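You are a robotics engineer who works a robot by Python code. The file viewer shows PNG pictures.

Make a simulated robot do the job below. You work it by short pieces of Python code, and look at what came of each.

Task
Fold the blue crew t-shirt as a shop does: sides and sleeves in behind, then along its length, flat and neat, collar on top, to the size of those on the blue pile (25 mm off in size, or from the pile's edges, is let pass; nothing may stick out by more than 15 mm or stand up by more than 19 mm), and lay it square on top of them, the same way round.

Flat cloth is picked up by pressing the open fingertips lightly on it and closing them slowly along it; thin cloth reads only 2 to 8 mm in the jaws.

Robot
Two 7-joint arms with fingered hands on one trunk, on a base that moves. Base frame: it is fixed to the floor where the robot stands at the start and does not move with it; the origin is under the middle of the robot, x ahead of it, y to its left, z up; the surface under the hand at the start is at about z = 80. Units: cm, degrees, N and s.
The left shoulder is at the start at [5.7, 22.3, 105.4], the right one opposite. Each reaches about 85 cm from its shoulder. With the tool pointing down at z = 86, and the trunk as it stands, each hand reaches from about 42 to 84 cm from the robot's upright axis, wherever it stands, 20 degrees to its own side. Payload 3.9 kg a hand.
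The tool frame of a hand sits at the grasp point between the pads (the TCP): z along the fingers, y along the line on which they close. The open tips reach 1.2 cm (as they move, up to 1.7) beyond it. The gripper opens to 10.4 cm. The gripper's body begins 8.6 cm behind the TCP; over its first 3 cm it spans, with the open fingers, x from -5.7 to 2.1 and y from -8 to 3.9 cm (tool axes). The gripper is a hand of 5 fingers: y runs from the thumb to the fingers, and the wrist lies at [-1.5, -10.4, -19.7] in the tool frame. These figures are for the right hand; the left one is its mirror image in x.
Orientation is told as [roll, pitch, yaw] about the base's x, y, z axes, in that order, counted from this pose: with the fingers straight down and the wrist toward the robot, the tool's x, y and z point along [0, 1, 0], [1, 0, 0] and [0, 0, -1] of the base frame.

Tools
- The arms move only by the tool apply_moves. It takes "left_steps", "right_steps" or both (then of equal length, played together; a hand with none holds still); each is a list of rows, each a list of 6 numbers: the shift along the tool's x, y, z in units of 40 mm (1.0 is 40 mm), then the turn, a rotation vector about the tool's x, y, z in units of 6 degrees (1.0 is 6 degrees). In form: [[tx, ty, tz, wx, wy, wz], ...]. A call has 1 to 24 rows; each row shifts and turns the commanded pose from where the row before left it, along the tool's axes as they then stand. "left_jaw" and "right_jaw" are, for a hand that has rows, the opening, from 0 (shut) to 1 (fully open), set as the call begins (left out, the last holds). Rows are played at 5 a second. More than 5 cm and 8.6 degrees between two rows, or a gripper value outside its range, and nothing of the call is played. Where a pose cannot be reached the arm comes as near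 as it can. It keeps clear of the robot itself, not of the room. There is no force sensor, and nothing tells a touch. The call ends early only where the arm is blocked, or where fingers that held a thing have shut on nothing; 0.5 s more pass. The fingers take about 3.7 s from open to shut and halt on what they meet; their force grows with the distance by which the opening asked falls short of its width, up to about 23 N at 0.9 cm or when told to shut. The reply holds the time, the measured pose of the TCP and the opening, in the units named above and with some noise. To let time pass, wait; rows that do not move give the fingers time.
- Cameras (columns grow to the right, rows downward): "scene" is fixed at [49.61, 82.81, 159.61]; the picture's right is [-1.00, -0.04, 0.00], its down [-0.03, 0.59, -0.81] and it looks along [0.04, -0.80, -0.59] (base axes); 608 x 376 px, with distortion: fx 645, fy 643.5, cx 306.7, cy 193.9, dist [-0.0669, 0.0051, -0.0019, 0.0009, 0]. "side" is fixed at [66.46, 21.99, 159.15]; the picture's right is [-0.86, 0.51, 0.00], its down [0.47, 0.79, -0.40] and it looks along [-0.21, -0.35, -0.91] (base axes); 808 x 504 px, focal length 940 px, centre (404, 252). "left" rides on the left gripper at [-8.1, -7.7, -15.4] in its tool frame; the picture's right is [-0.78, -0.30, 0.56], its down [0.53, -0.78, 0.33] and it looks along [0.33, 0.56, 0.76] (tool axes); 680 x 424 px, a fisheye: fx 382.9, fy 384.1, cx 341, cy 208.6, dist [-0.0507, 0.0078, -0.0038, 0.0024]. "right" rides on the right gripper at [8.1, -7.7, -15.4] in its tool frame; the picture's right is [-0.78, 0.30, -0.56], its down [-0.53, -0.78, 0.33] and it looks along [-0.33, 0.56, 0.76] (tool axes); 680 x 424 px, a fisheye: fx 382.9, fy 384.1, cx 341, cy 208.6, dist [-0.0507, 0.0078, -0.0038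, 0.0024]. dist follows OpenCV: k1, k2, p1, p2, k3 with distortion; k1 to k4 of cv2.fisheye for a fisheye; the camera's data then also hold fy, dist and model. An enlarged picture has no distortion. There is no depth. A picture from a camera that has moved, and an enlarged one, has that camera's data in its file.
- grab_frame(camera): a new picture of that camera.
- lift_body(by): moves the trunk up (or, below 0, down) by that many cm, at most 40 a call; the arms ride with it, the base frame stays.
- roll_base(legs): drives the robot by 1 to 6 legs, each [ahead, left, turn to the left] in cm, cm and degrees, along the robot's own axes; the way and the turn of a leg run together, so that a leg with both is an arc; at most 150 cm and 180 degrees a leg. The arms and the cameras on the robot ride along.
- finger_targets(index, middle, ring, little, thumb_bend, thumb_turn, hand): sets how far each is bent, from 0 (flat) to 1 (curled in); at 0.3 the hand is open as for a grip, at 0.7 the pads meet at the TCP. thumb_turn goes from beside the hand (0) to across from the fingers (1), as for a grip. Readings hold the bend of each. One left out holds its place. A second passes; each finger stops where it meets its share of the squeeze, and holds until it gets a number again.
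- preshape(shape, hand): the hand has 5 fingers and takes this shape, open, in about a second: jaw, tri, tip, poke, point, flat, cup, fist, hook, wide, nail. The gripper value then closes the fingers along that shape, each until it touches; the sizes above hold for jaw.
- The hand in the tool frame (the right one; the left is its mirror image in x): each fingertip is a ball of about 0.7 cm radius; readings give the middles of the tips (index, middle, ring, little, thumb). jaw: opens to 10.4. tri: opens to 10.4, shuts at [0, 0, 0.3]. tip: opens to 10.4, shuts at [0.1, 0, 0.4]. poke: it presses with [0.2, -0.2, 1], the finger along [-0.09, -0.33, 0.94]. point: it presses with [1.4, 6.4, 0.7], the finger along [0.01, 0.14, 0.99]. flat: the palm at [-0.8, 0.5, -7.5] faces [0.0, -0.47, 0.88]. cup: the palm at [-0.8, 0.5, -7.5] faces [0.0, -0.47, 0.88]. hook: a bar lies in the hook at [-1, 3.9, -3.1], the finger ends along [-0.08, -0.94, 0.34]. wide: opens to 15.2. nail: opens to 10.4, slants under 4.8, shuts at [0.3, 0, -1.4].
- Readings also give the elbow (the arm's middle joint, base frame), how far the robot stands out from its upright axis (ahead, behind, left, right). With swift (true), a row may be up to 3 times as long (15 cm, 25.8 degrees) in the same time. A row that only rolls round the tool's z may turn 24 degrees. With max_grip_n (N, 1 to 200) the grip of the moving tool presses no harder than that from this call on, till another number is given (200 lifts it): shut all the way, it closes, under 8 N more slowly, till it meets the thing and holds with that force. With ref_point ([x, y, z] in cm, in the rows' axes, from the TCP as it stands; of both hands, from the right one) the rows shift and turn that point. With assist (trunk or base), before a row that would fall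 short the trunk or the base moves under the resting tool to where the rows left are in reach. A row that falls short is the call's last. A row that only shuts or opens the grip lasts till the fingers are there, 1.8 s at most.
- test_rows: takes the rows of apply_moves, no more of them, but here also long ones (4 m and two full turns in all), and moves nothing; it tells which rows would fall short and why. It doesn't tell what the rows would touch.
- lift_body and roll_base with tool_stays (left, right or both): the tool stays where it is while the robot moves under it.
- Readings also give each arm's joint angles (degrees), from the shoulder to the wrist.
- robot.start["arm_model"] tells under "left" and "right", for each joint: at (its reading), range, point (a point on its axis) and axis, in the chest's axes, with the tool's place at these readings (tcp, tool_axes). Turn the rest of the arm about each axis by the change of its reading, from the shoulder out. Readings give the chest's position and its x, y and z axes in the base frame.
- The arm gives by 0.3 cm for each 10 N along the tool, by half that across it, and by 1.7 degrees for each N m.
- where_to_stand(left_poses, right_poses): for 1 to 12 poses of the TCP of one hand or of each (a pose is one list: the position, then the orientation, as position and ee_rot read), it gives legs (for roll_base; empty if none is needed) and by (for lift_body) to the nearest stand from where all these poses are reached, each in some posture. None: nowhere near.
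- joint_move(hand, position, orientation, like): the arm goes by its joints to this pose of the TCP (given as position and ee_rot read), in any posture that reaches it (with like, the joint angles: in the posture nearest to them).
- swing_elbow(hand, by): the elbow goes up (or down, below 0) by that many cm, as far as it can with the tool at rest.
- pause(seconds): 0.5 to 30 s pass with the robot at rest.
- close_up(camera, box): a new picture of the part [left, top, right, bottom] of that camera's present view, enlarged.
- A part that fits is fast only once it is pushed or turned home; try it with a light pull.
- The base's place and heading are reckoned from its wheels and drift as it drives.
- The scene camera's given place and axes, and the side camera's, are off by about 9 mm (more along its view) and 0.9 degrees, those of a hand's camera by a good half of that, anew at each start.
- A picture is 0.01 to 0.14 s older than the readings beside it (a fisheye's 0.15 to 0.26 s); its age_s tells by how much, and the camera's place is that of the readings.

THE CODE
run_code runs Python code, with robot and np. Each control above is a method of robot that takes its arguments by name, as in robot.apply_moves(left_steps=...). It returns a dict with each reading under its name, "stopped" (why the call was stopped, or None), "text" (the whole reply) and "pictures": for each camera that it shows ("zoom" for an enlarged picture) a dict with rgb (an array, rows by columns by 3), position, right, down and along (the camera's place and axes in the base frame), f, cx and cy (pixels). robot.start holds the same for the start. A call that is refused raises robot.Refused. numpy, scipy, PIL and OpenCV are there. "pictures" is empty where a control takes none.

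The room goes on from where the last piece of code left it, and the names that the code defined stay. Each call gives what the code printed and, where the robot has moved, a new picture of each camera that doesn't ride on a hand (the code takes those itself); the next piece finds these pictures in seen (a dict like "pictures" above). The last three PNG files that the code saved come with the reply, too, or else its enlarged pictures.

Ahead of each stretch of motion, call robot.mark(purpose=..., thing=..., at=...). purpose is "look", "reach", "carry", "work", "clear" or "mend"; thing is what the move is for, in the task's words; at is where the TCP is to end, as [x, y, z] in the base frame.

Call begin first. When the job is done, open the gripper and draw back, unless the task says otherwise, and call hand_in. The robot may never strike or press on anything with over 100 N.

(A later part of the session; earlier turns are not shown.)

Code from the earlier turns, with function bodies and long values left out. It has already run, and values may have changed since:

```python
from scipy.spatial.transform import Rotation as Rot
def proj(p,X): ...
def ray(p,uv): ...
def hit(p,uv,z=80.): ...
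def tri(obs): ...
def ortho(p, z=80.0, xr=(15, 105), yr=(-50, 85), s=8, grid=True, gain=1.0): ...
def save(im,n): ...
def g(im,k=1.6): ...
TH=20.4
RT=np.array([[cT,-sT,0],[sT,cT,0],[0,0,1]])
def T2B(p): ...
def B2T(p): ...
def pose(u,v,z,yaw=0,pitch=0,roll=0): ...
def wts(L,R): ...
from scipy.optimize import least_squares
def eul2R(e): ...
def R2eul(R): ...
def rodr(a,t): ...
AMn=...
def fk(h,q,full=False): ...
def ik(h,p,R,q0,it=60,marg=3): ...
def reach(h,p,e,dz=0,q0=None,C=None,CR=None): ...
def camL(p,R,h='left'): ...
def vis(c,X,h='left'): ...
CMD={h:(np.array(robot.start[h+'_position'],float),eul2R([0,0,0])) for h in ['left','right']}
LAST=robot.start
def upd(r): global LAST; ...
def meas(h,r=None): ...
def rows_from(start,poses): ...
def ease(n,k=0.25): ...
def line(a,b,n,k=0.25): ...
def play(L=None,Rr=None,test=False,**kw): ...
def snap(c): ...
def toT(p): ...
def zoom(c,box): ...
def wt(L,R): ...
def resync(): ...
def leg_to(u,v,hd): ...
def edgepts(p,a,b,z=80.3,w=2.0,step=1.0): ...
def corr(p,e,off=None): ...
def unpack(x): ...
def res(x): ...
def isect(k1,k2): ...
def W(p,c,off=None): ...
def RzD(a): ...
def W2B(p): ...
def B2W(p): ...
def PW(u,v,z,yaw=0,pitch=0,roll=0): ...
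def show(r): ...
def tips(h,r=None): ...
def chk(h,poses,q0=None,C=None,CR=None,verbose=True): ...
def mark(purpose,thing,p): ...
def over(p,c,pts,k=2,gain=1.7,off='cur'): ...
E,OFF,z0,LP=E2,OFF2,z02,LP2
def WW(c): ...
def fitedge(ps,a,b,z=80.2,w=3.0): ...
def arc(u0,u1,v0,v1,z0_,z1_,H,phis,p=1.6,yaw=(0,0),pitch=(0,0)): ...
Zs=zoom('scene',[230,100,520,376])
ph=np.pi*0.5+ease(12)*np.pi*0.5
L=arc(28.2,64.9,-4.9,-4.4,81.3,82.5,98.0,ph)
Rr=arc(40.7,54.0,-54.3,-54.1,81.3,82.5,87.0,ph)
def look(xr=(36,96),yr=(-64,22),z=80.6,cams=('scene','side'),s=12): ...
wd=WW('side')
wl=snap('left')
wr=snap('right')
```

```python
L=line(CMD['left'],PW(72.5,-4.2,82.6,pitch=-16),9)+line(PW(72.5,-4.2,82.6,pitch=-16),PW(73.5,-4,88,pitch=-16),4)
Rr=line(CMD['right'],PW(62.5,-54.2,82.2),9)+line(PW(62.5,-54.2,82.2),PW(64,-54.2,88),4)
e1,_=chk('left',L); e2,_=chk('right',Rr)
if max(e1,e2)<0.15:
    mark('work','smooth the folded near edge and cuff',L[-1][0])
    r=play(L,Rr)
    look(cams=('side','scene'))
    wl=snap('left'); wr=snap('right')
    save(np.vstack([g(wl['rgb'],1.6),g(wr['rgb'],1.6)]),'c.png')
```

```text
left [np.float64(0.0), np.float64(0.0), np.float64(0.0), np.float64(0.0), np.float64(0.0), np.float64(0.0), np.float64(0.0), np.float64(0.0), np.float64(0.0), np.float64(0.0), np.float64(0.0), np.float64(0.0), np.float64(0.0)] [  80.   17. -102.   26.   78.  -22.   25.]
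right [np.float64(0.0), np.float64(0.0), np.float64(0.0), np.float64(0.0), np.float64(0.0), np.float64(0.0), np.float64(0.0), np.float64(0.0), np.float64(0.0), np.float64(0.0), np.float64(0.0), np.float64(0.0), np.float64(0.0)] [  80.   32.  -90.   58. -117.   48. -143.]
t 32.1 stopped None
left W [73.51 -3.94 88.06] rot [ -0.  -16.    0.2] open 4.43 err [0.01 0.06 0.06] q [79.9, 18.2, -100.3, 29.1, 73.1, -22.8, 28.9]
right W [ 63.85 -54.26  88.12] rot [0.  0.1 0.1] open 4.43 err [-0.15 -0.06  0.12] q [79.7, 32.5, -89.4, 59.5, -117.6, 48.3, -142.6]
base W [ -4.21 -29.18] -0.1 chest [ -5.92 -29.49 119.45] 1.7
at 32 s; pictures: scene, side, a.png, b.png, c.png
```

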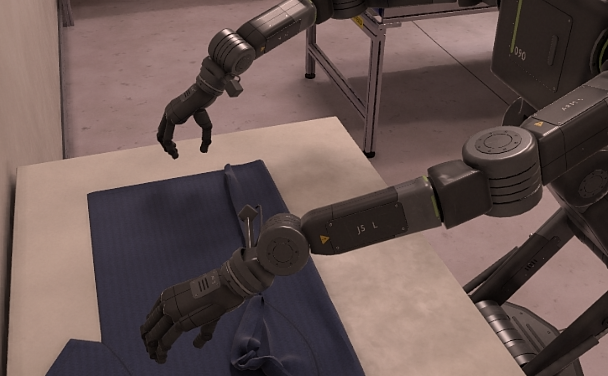

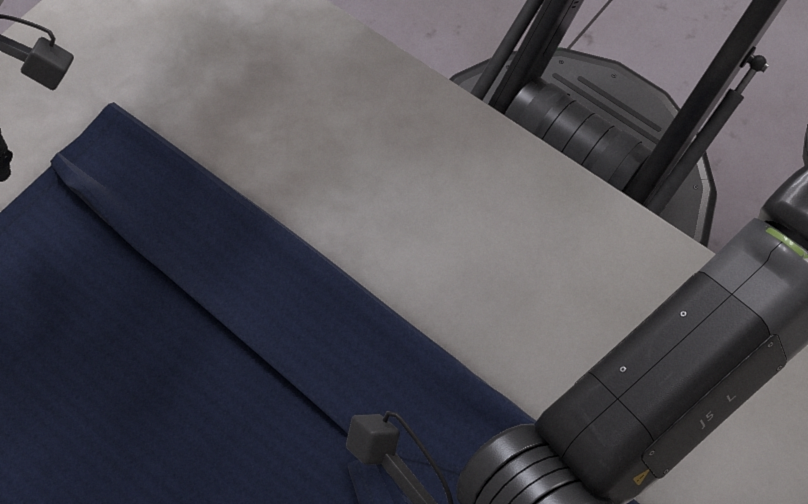

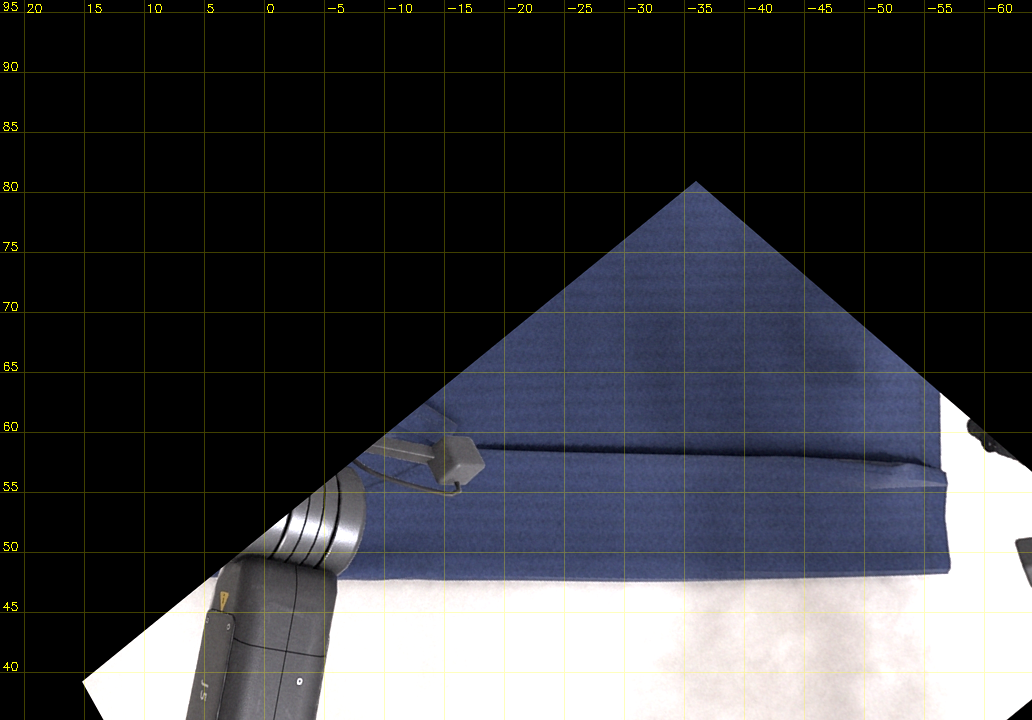

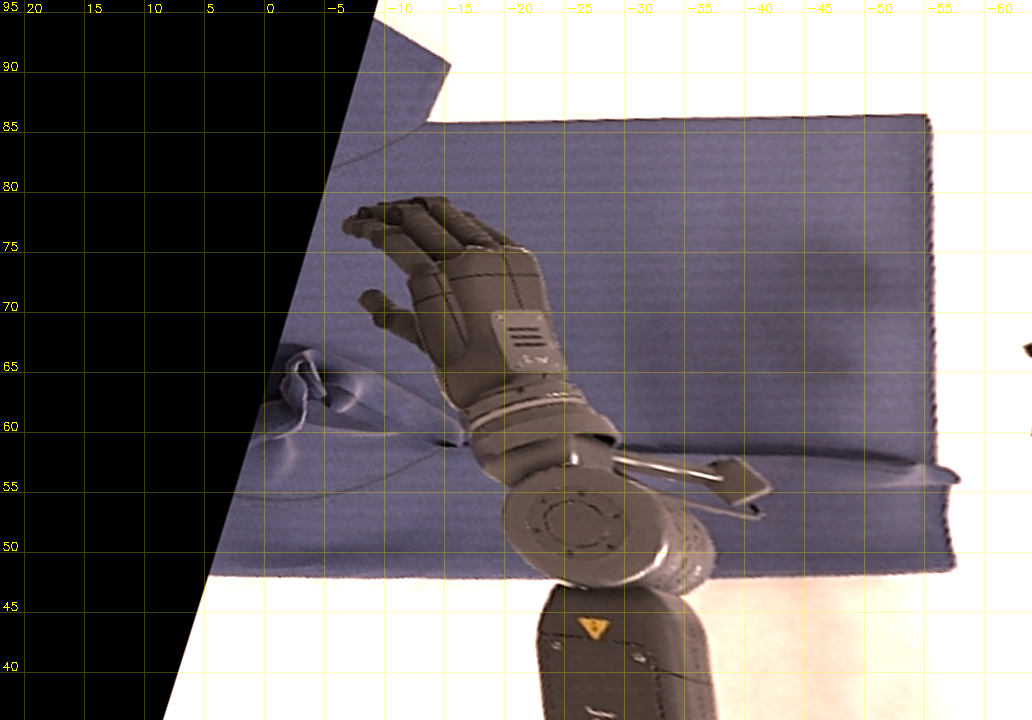

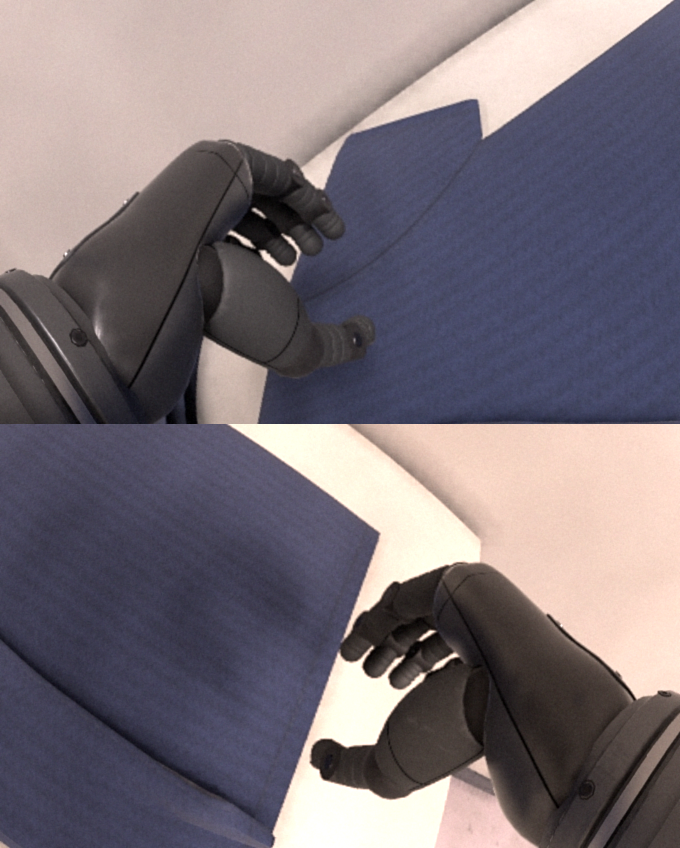

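```python
Z_a=zoom('scene',[200,290,330,376]); Z_b=zoom('scene',[205,145,285,200]); Z_c=zoom('side',[20,90,180,230])
save(g(Z_a['rgb'],2.6),'a.png'); save(g(Z_b['rgb'],2.6),'b.png'); save(g(Z_c['rgb'],2.4),'c.png')
```

```text
at 32 s; pictures: a.png, b.png, c.png
```

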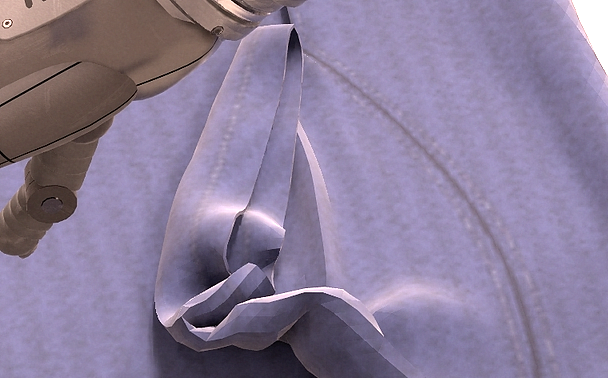

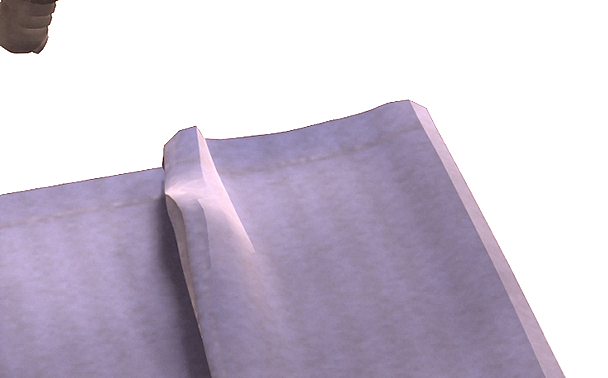

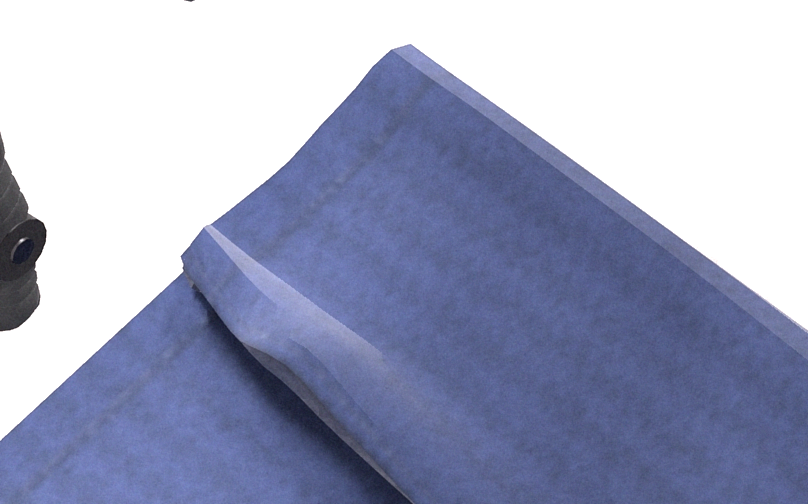

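```python
def chest_at(u,v,hd,zc):
    f=(zc-106.0)/(119.4-106.0); x=1.9+f*(-1.9-1.9); pt=9.4+f*(1.6-9.4)
    Rb=RT@RzD(hd-OFF[2]); b=W2B([u,v,0])
    return b+Rb@[x,0,zc], Rb@Rot.from_euler('y',pt,degrees=True).as_matrix()
def chk2(h,poses,st,q0=None):
    C,CR=chest_at(*st); e,q=chk(h,poses,q0=AMn[h]['at'] if q0 is None else q0,C=C,CR=CR,verbose=False); return float(e),q
for zc in [119.4,112]:
  for ub in [17,19,21,23]:
    for vb,hd in [(-29,0),(-25,0),(-25,-8)]:
        st=(ub,vb,hd,zc)
        print(st,chk2('left',[PW(80,-3,85),PW(96,-3.5,81.2)],st)[0],chk2('right',[PW(70,-54,85),PW(84.5,-54,81.2)],st)[0],chk2('left',[PW(70,-3,90),PW(52,-3.5,82,pitch=-30)],st)[0],chk2('right',[PW(70,-54,85),PW(54,-54,82)],st)[0])
S=WW('scene')
Z_a=zoom('scene',[440,60,608,300]); save(g(Z_a['rgb'],2.6),'a.png')
Z_b=zoom('right',[280,30,560,200]); save(g(Z_b['rgb'],1.4),'b.png')
Z_c=zoom('scene',[0,130,100,376]); save(g(Z_c['rgb'],1.6),'c.png')
```

```text
(17, -29, 0, 119.4) 7.4 0.0 0.0 0.0
(17, -25, 0, 119.4) 7.0 0.0 0.0 0.0
(17, -25, -8, 119.4) 3.6 0.0 0.0 0.0
(19, -29, 0, 119.4) 4.7 0.0 0.0 0.1
(19, -25, 0, 119.4) 4.4 0.0 0.0 0.0
(19, -25, -8, 119.4) 0.9 0.0 0.0 0.0
(21, -29, 0, 119.4) 2.7 0.0 0.0 0.5
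(21, -25, 0, 119.4) 2.6 0.0 0.0 0.0
(21, -25, -8, 119.4) 0.0 0.0 0.0 0.0
(23, -29, 0, 119.4) 0.3 0.0 0.0 0.9
(23, -25, 0, 119.4) 0.2 0.0 0.0 0.0
(23, -25, -8, 119.4) 0.0 0.0 0.0 0.0
(17, -29, 0, 112) 2.7 0.0 2.5 0.0
(17, -25, 0, 112) 2.5 0.0 3.0 0.0
(17, -25, -8, 112) 0.0 0.0 4.0 0.0
(19, -29, 0, 112) 0.4 0.0 3.2 1.4
(19, -25, 0, 112) 0.3 0.0 3.7 0.5
(19, -25, -8, 112) 0.0 0.0 4.5 0.0
(21, -29, 0, 112) 0.0 0.0 3.8 2.8
(21, -25, 0, 112) 0.0 0.0 4.3 1.8
(21, -25, -8, 112) 0.0 0.0 4.8 0.0
(23, -29, 0, 112) 0.0 0.0 4.2 4.1
(23, -25, 0, 112) 0.0 0.0 4.7 3.1
(23, -25, -8, 112) 0.0 0.0 5.0 1.2
at 32 s; pictures: a.png, b.png, c.png
```

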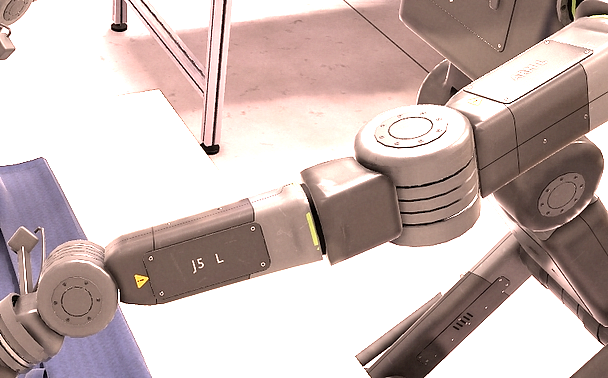

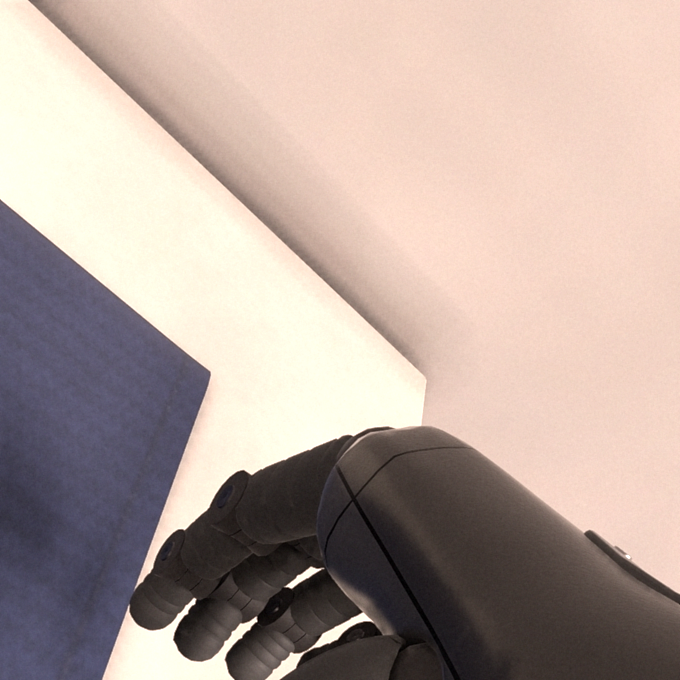

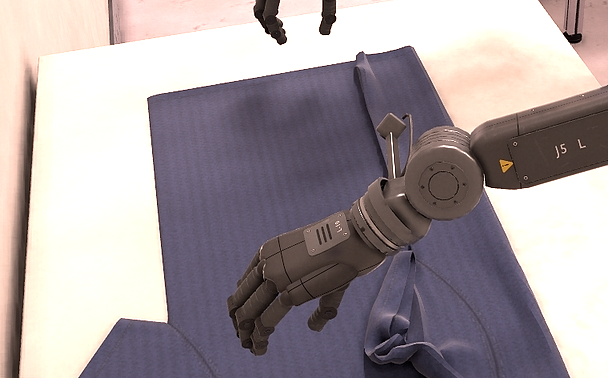

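```python
q=W(Z_a,'scene')
for nm,uv in [('joint',(562,192)),('chest low',(500,52)),('waist front',(420,90)),('strut top',(515,232))]:
    d=ray(q,uv)[0]; o=q['position']
    print(nm,[ (o+d*(v-o[1])/d[1]).round(1).tolist() for v in ([-16,-20,-24] if nm!='strut top' else [-40,-43])])
print(LAST['stands out'])
```

```text
joint [[-5.3, -16.0, 91.6], [-9.5, -20.0, 88.0], [-13.8, -24.0, 84.4]]
chest low [[9.1, -16.0, 112.3], [5.7, -20.0, 109.8], [2.2, -24.0, 107.3]]
waist front [[17.9, -16.0, 109.2], [14.9, -20.0, 106.6], [11.9, -24.0, 103.9]]
strut top [[-23.9, -40.0, 63.7], [-26.9, -43.0, 60.8]]
[83.0, 36.0, 37.0, 45.0]
at 32 s; pictures: none, as the robot has not moved
```

```python
def leg_to(u,v,hd):
    x,y,th=LAST['robot x, y, heading']; d=W2B([u,v,0])[:2]-[x,y]; dth=hd-OFF[2]+TH-th
    a=np.radians(th+dth/2); s=np.sinc(np.radians(dth/2)/np.pi)
    return [float((d[0]*np.cos(a)+d[1]*np.sin(a))/s),float((-d[0]*np.sin(a)+d[1]*np.cos(a))/s),float(dth)]
lg=leg_to(21,-25,-8); print(lg)
mark('reach','near sleeve, then far side of the blue crew t-shirt',PW(60,-5,84)[0])
r=robot.roll_base(legs=[lg],tool_stays='both'); upd(r); show(r); resync()
wl=snap('left'); wr=snap('right')
save(np.vstack([g(wl['rgb'],1.6),g(wr['rgb'],1.6)]),'c.png')
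```

```text
[24.873658309823927, 5.949948360312222, -7.901590650974111]
t 37.7 stopped None
left W [73.61 -4.11 88.11] rot [  0.1 -15.9   0. ] open 4.43 err [ 0.11 -0.11  0.11] q [78.1, 64.2, -104.4, 119.7, 13.1, -60.8, 93.4]
right W [ 64.   -54.3   88.17] rot [ 0.1 -0.1 -0.2] open 4.43 err [ 0.   -0.1   0.17] q [74.4, 60.7, -91.6, 117.3, -138.3, 58.1, -117.2]
base W [ 21.37 -25.05] -8.2 chest [ 19.29 -24.96 119.37] 1.6
at 38 s; pictures: scene, side, c.png
```

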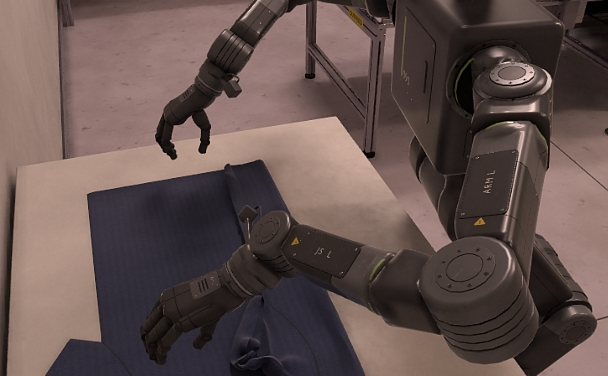

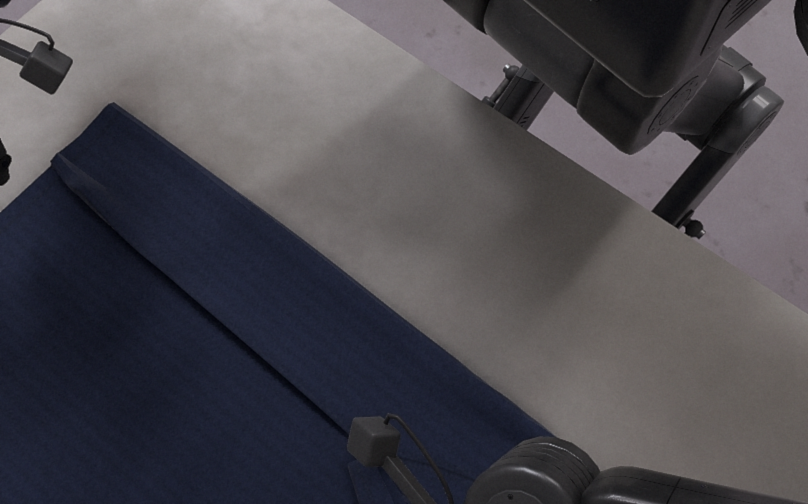

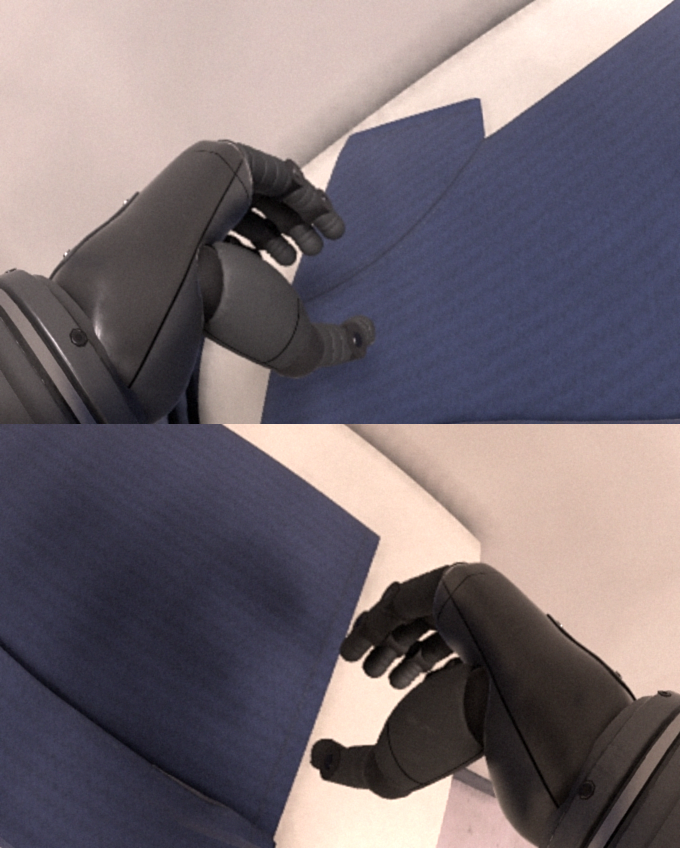

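```python
def refit_off(pairs):
    # pairs: (raw hand picture, cam, list of world edges (a,b,z))
    global OFF
    obs=[]
    for p,c,eds in pairs:
        for a,b,z in eds:
            uv=edgepts(W(p,c,OFF),a,b,z=z)
            if len(uv)>=2: obs.append((p,c,np.array(a,float),np.array(b,float),z,uv))
    o0=np.array(OFF)
    def f(o):
        out=[]
        for p,c,a,b,z,uv in obs:
            t=(b-a)/np.linalg.norm(b-a); n=np.array([-t[1],t[0]]); out.append((hit(W(p,c,o),uv,z)[:,:2]-a)@n/0.2)
        return np.concatenate(out+[(o-o0)/[1,1,0.7]])
    s=least_squares(f,o0,loss='soft_l1'); print('OFF',o0,'->',s.x,[len(o[5]) for o in obs],np.sqrt(np.mean(f(s.x)**2))); return s.x
def linefit(X,a,b):
    c=X.mean(0); t=np.linalg.svd(X-c)[2][0]; return tuple(c+t*((np.array(a)-c)@t)),tuple(c+t*((np.array(b)-c)@t))
ws=WW('scene'); wd=WW('side')
zs1=W(zoom('scene',[60,150,280,290]),'scene'); zs2=W(zoom('scene',[20,260,200,376]),'scene')
eds=[]
for a,b in [((86.5,-55),(86,-14)),((60,-56.5),(86,-56)),((86,-14),(90.7,-16)),((90.7,-16),(94,-10.5))]:
    X=fitedge([ws,zs1,zs2],a,b,z=80.2,w=2); print(len(X))
    if len(X)>2: eds.append(linefit(X,a,b)+(80.2,))
print(np.array([e[:2] for e in eds]).reshape(-1,4))
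OFF=refit_off([(wl,'left',eds),(wr,'right',eds)])
gl=PW(57.5,-3.5,87); gr=PW(52,-54.2,85)
mark('mend','bunched near sleeve and hem corner',gl[0])
chk('left',line(CMD['left'],gl,8)); chk('right',line(CMD['right'],gr,8))
r=play(line(CMD['left'],gl,8),line(CMD['right'],gr,8))
M_L=zoom('left',[230,60,560,390]); M_R=zoom('right',[200,130,460,390])
save(g(M_L['rgb'],2),'a.png'); save(g(M_R['rgb'],2.2),'b.png')
save(ortho(WW('left'),z=81,xr=(44,80),yr=(-22,18),s=24,gain=2),'c.png')
```

```text
14
0
6
6
[[ 86.7  -55.    85.87 -14.  ]
 [ 86.04 -13.91  90.7  -16.01]
 [ 90.76 -16.04  94.06 -10.54]]
OFF [ 0.07 -0.95 -0.5 ] -> [ 0.83 -0.03 -0.24] [21, 3, 5, 11] 0.30537752778222893
left [np.float64(0.0), np.float64(0.0), np.float64(0.0), np.float64(0.0), np.float64(0.0), np.float64(0.0), np.float64(0.4), np.float64(1.0)] [  87.   71. -119.  141.   24.  -70.   95.]
right [np.float64(0.0), np.float64(0.0), np.float64(0.0), np.float64(0.0), np.float64(0.0), np.float64(0.0), np.float64(0.0), np.float64(0.0)] [  64.   76.  -97.  137. -157.   57. -106.]
t 40.4 stopped None
left W [57.74 -3.54 86.96] rot [-0.1 -0.1 -0.1] open 4.43 err [ 0.24 -0.04 -0.04] q [75.7, 73.4, -107.7, 143.0, 21.5, -73.0, 93.3]
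right W [ 52.03 -54.3   84.98] rot [ 0.2 -0.1  0.1] open 4.43 err [ 0.03 -0.1  -0.02] q [62.5, 76.6, -95.2, 137.2, -157.4, 57.0, -106.1]
base W [ 22.13 -24.31] -7.9 chest [ 19.94 -24.26 119.33] 1.5
at 40 s; pictures: scene, side, a.png, b.png, c.png
```

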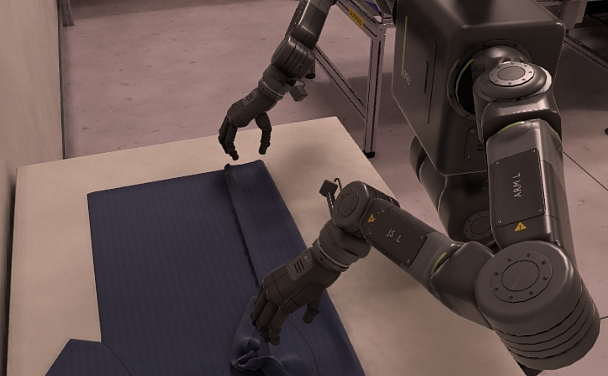

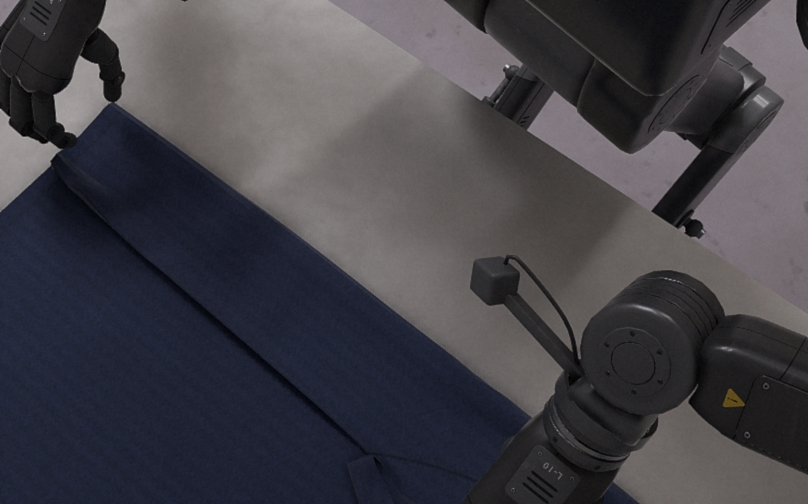

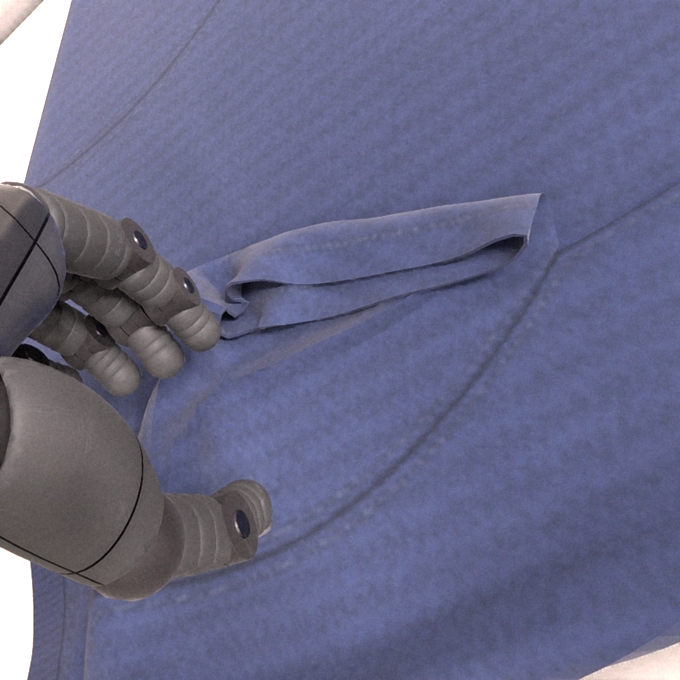

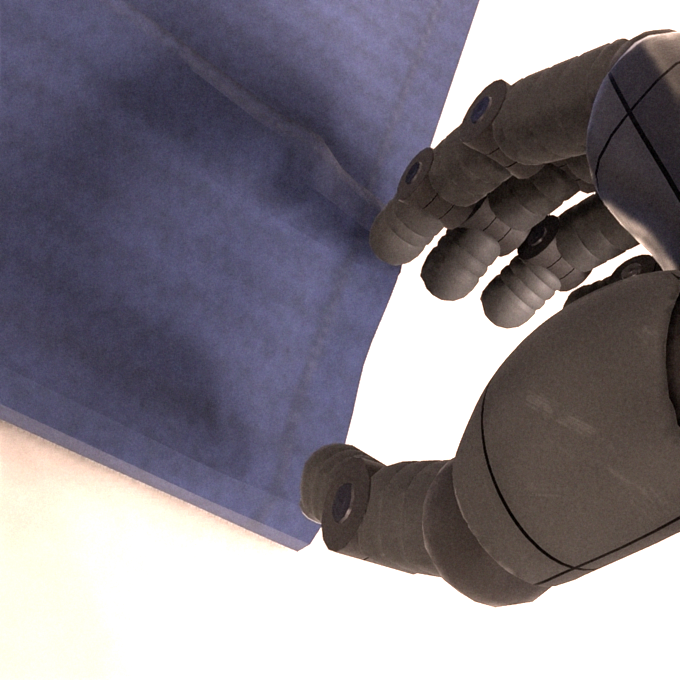

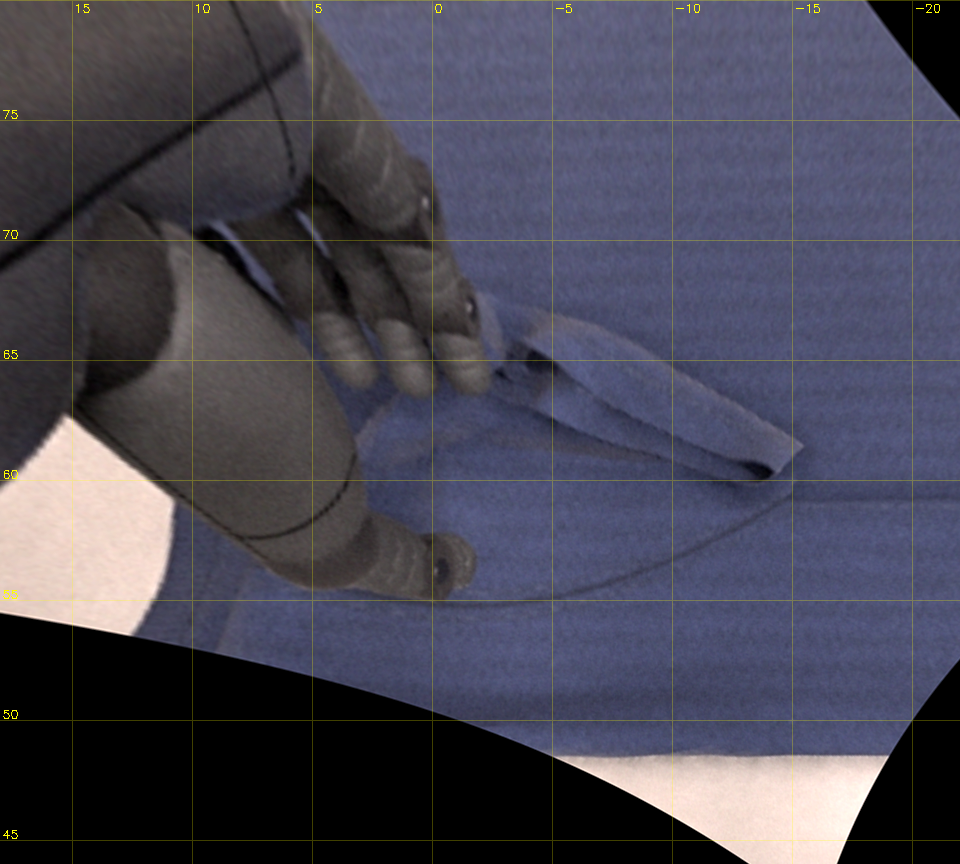

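```python
wd=WW('side'); zsd=W(zoom('side',[20,70,330,260]),'side')
eds=[]
for a,b in [((48,-56),(47.6,-5)),((58,-56.4),(63,-56.4)),((49,-56.8),(55,-56.6))]:
    X=fitedge([wd,zsd],a,b,z=80.4,w=1.5); print(len(X))
    if len(X)>2: eds.append(linefit(X,a,b)+(80.4,))
print(np.array([e[:2] for e in eds]).reshape(-1,4))
OFF=refit_off([(snap('left'),'left',eds),(snap('right'),'right',eds)])
a1=PW(56.7,-4.6,82.25,pitch=8); a2=PW(71,-4.8,82.2,pitch=8); a3=PW(74,-4.5,87,pitch=4)
b1=PW(51.0,-53.8,82.15,pitch=8); b2=PW(58.5,-53.8,82.05,pitch=8); b3=PW(63,-54,87,pitch=4)
L=line(CMD['left'],a1,5)+line(a1,a2,15,0.15)+line(a2,a3,4); Rr=line(CMD['right'],b1,5)+line(b1,b2,15,0.15)+line(b2,b3,4)
chk('left',L); chk('right',Rr)
mark('mend','bunched near sleeve and hem corner',a3[0])
r=play(L,Rr)
Z_a=zoom('scene',[190,280,340,376]); Z_b=zoom('scene',[205,145,285,200]); Z_c=zoom('side',[20,90,180,230])
save(g(Z_a['rgb'],2.6),'a.png'); save(g(Z_b['rgb'],2.6),'b.png'); look(cams=('scene',)) if False else save(ortho(WW('scene'),z=80.6,xr=(36,96),yr=(-64,22),s=12,gain=2),'c.png')
```

```text
73
4
6
[[ 47.88 -56.    47.45  -5.  ]
 [ 58.   -56.48  63.   -56.45]
 [ 49.05 -57.27  55.   -56.64]]
OFF [ 0.83 -0.03 -0.24] -> [ 0.   -0.51  0.21] [7, 18, 2] 0.7116530980130915
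left [np.float64(0.4), np.float64(0.0), np.float64(0.0), np.float64(0.0), np.float64(0.0), np.float64(0.0), np.float64(0.0), np.float64(0.0), np.float64(0.0), np.float64(0.0), np.float64(0.0), np.float64(0.0), np.float64(0.0), np.float64(0.0), np.float64(0.0), np.float64(0.0), np.float64(0.0), np.float64(0.0), np.float64(0.0), np.float64(0.0), np.float64(0.0), np.float64(0.0), np.float64(0.0), np.float64(0.0)] [  87.   57. -107.  107.   48.  -58.   73.]
right [np.float64(0.0), np.float64(0.0), np.float64(0.0), np.float64(0.0), np.float64(0.0), np.float64(0.0), np.float64(0.0), np.float64(0.0), np.float64(0.0), np.float64(0.0), np.float64(0.0), np.float64(0.0), np.float64(0.0), np.float64(0.0), np.float64(0.0), np.float64(0.0), np.float64(0.0), np.float64(0.0), np.float64(0.0), np.float64(0.0), np.float64(0.0), np.float64(0.0), np.float64(0.0), np.float64(0.0)] [  73.   60.  -91.  116. -135.   60. -119.]
t 46.4 stopped None
left W [74.16 -4.45 86.94] rot [0.2 3.9 0. ] open 4.4 err [ 0.17  0.05 -0.06] q [85.4, 57.7, -104.0, 107.1, 47.7, -58.8, 72.6]
right W [ 63.05 -54.07  87.02] rot [-0.1  4.1  0.1] open 4.43 err [ 0.05 -0.07  0.02] q [73.9, 60.5, -91.3, 116.8, -134.5, 60.2, -119.3]
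base W [ 21.34 -25.1 ] -7.5 chest [ 19.29 -25.06 119.28] 1.6
at 46 s; pictures: scene, side, a.png, b.png, c.png
```

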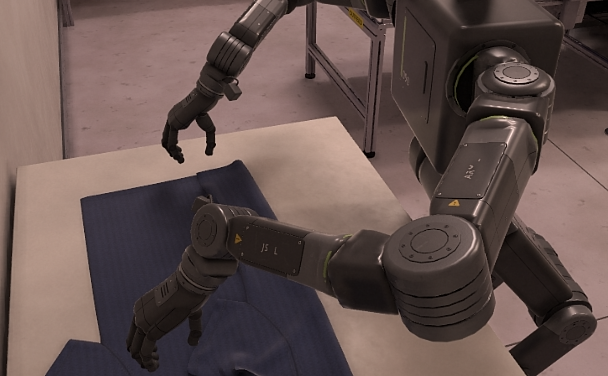

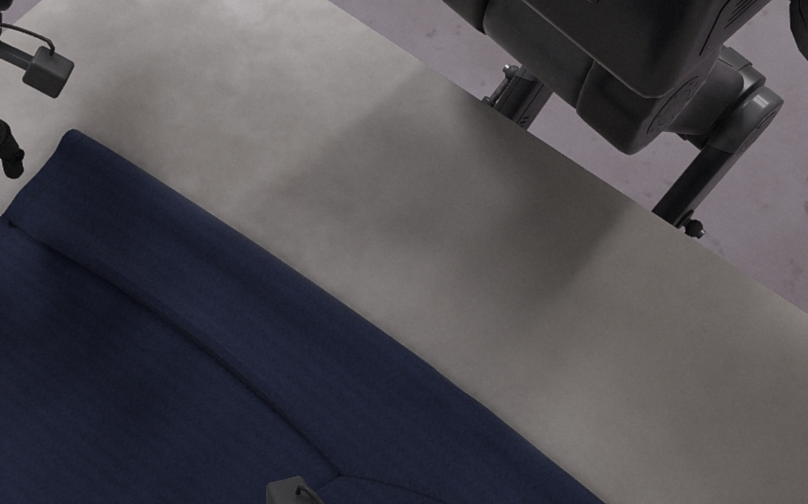

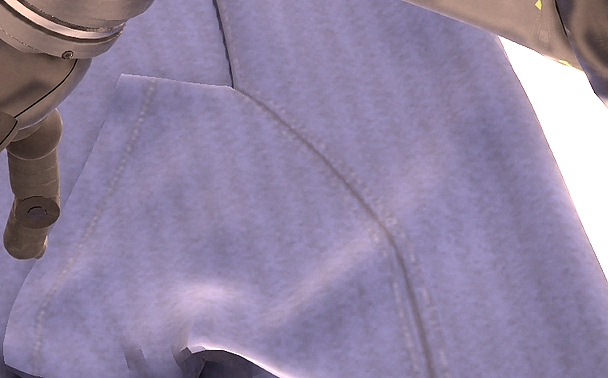

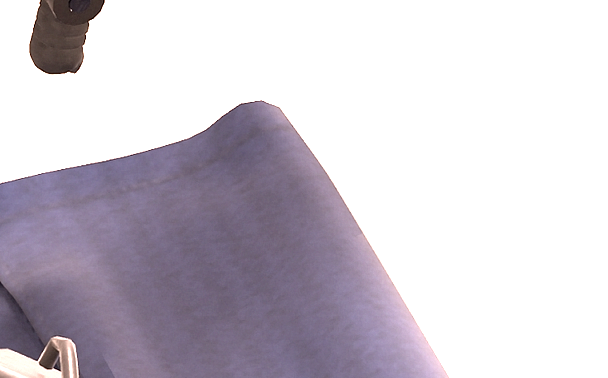

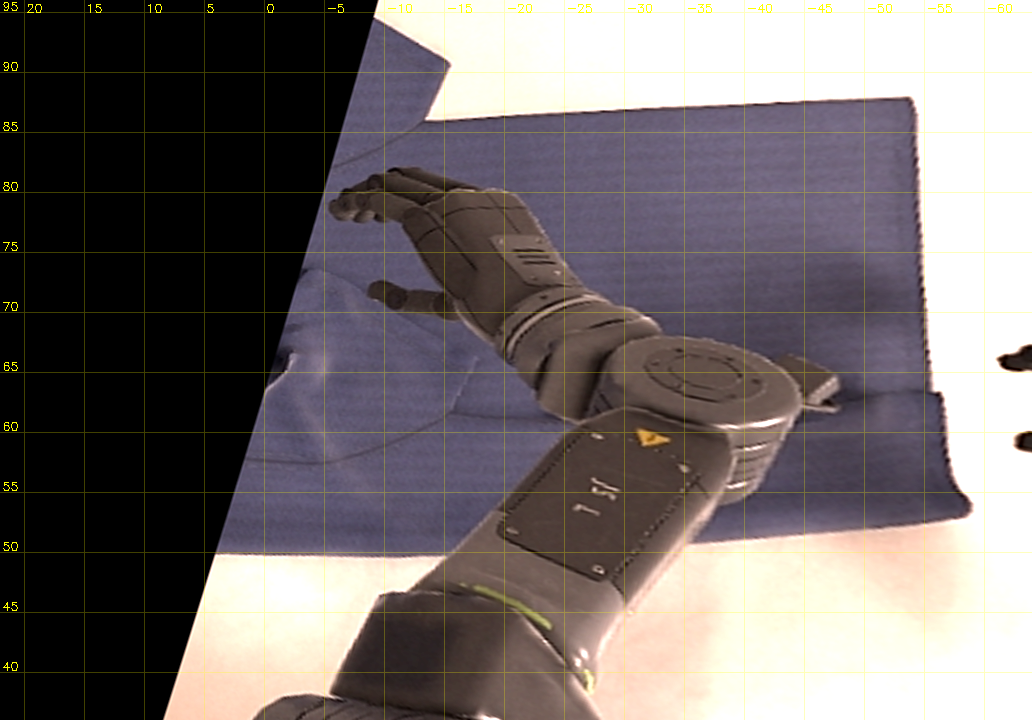

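```python
save(ortho(WW('side'),z=80.6,xr=(36,96),yr=(-64,22),s=12,gain=2.2),'a.png')
wl=snap('left'); wr=snap('right')
save(np.vstack([g(wl['rgb'],1.8),g(wr['rgb'],1.9)]),'b.png')
Z_c=zoom('scene',[130,140,290,240]); save(g(Z_c['rgb'],2.6),'c.png')
```

```text
at 46 s; pictures: a.png, b.png, c.png
```

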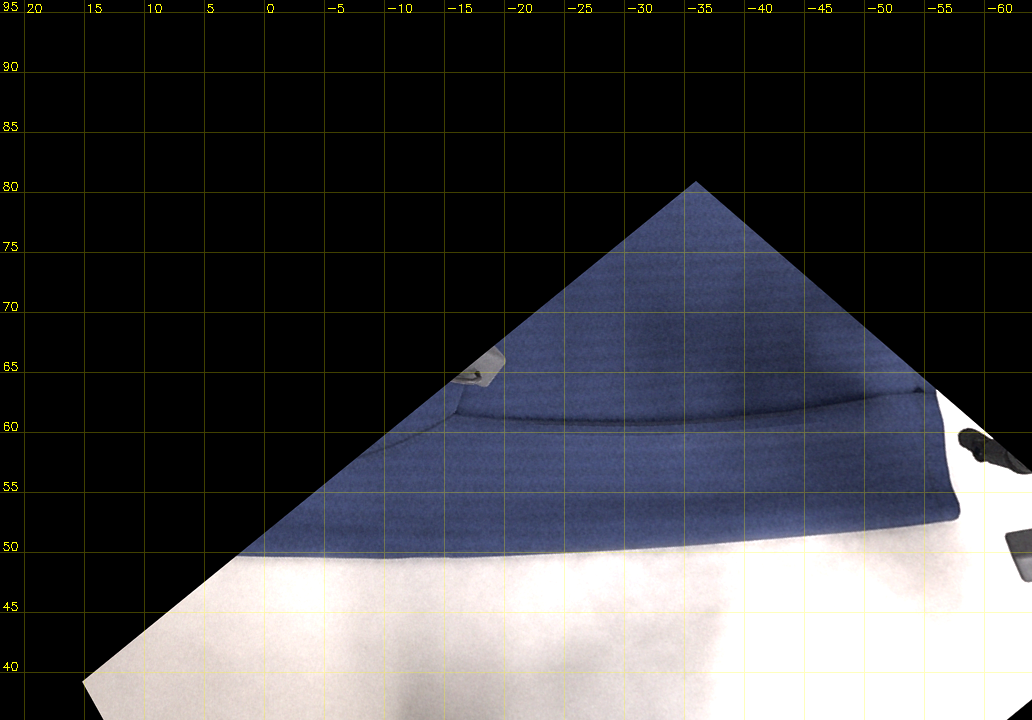

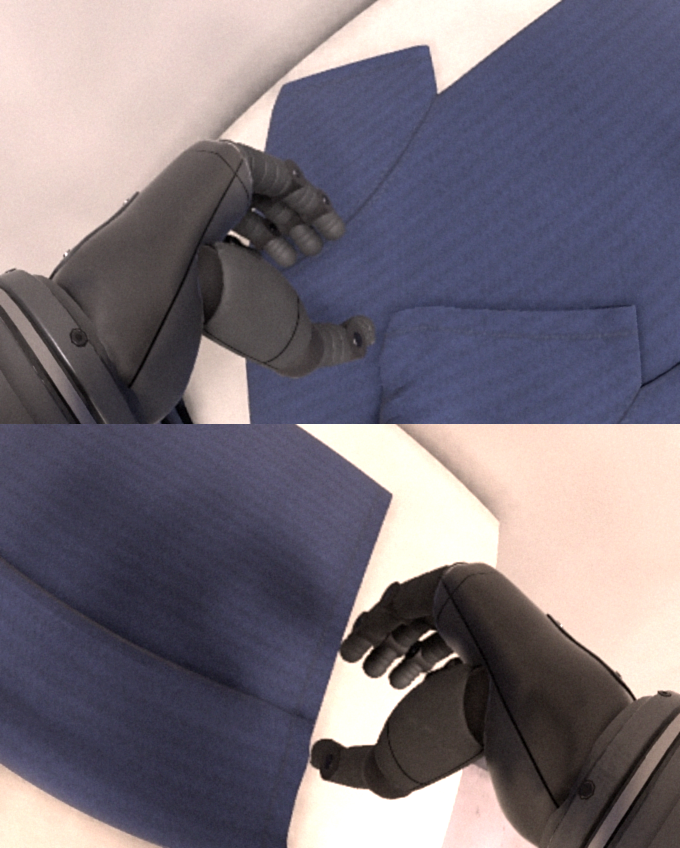

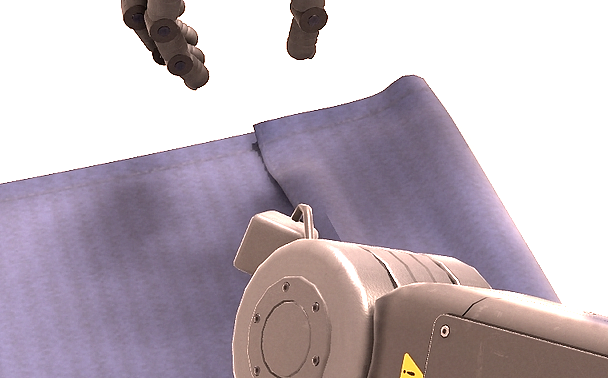

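```python
OFF=np.array([0.05,-0.6,-0.2])
def TIP(h,u,v,zb,yaw=0,pitch=0,roll=0,tip=None):
    # pose that puts the middle fingertip's ball bottom at (u,v,zb)
    t=np.array(LAST[h+'_fingertips'][1] if tip is None else tip); p,R=PW(u,v,zb+0.7,yaw,pitch,roll); return (p-R@t,R)
a0=TIP('left',55.5,-5,84,-30,15); a1=TIP('left',55.5,-5,80.72,-30,15); a2=TIP('left',52.2,-5,80.72,-30,15)
b0=TIP('right',58.5,-53.5,84,0,15); b1=TIP('right',58.5,-53.5,80.62,0,15); b2=TIP('right',54.2,-53.5,80.62,0,15)
L=line(CMD['left'],a0,9)+line(a0,a1,5)+line(a1,a2,8); Rr=line(CMD['right'],b0,9)+line(b0,b1,5)+line(b1,b2,8)
e1,_=chk('left',L); e2,_=chk('right',Rr)
if max(e1,e2)<0.15:
    mark('mend','near crease of the blue crew t-shirt',a2[0])
    r=play(L,Rr)
    look(cams=('side','scene'))
    wl=snap('left'); wr=snap('right')
    save(np.vstack([g(wl['rgb'],1.8),g(wr['rgb'],1.9)]),'c.png')
```

```text
left [np.float64(0.0), np.float64(0.0), np.float64(0.0), np.float64(0.0), np.float64(0.0), np.float64(0.0), np.float64(0.0), np.float64(0.0), np.float64(0.0), np.float64(0.0), np.float64(0.0), np.float64(0.0), np.float64(0.0), np.float64(0.0), np.float64(0.0), np.float64(0.0), np.float64(0.0), np.float64(0.0), np.float64(0.0), np.float64(0.0), np.float64(0.0), np.float64(0.1)] [  78.   76. -116.  141.   35.  -57.   60.]
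right [np.float64(0.0), np.float64(0.0), np.float64(0.0), np.float64(0.0), np.float64(0.0), np.float64(0.0), np.float64(0.0), np.float64(0.0), np.float64(0.0), np.float64(0.0), np.float64(0.0), np.float64(0.0), np.float64(0.0), np.float64(0.0), np.float64(0.0), np.float64(0.0), np.float64(0.0), np.float64(0.0), np.float64(0.0), np.float64(0.0), np.float64(0.0), np.float64(0.0)] [  68.   65.  -96.  128. -136.   65. -113.]
t 52.0 stopped None
left W [49.4  -4.54 82.52] rot [  0.1  14.9 -29.8] open 4.43 err [ 0.05  0.06 -0.01] q [74.0, 76.0, -112.5, 141.1, 34.7, -57.2, 59.4]
right W [ 51.59 -52.44  82.46] rot [ 0.2 14.8  0.1] open 4.43 err [ 0.09 -0.04  0.01] q [66.6, 65.2, -95.1, 128.3, -136.8, 65.0, -113.7]
base W [ 21.36 -24.91] -7.9 chest [ 19.16 -24.82 119.46] 1.5
at 52 s; pictures: scene, side, a.png, b.png, c.png
```

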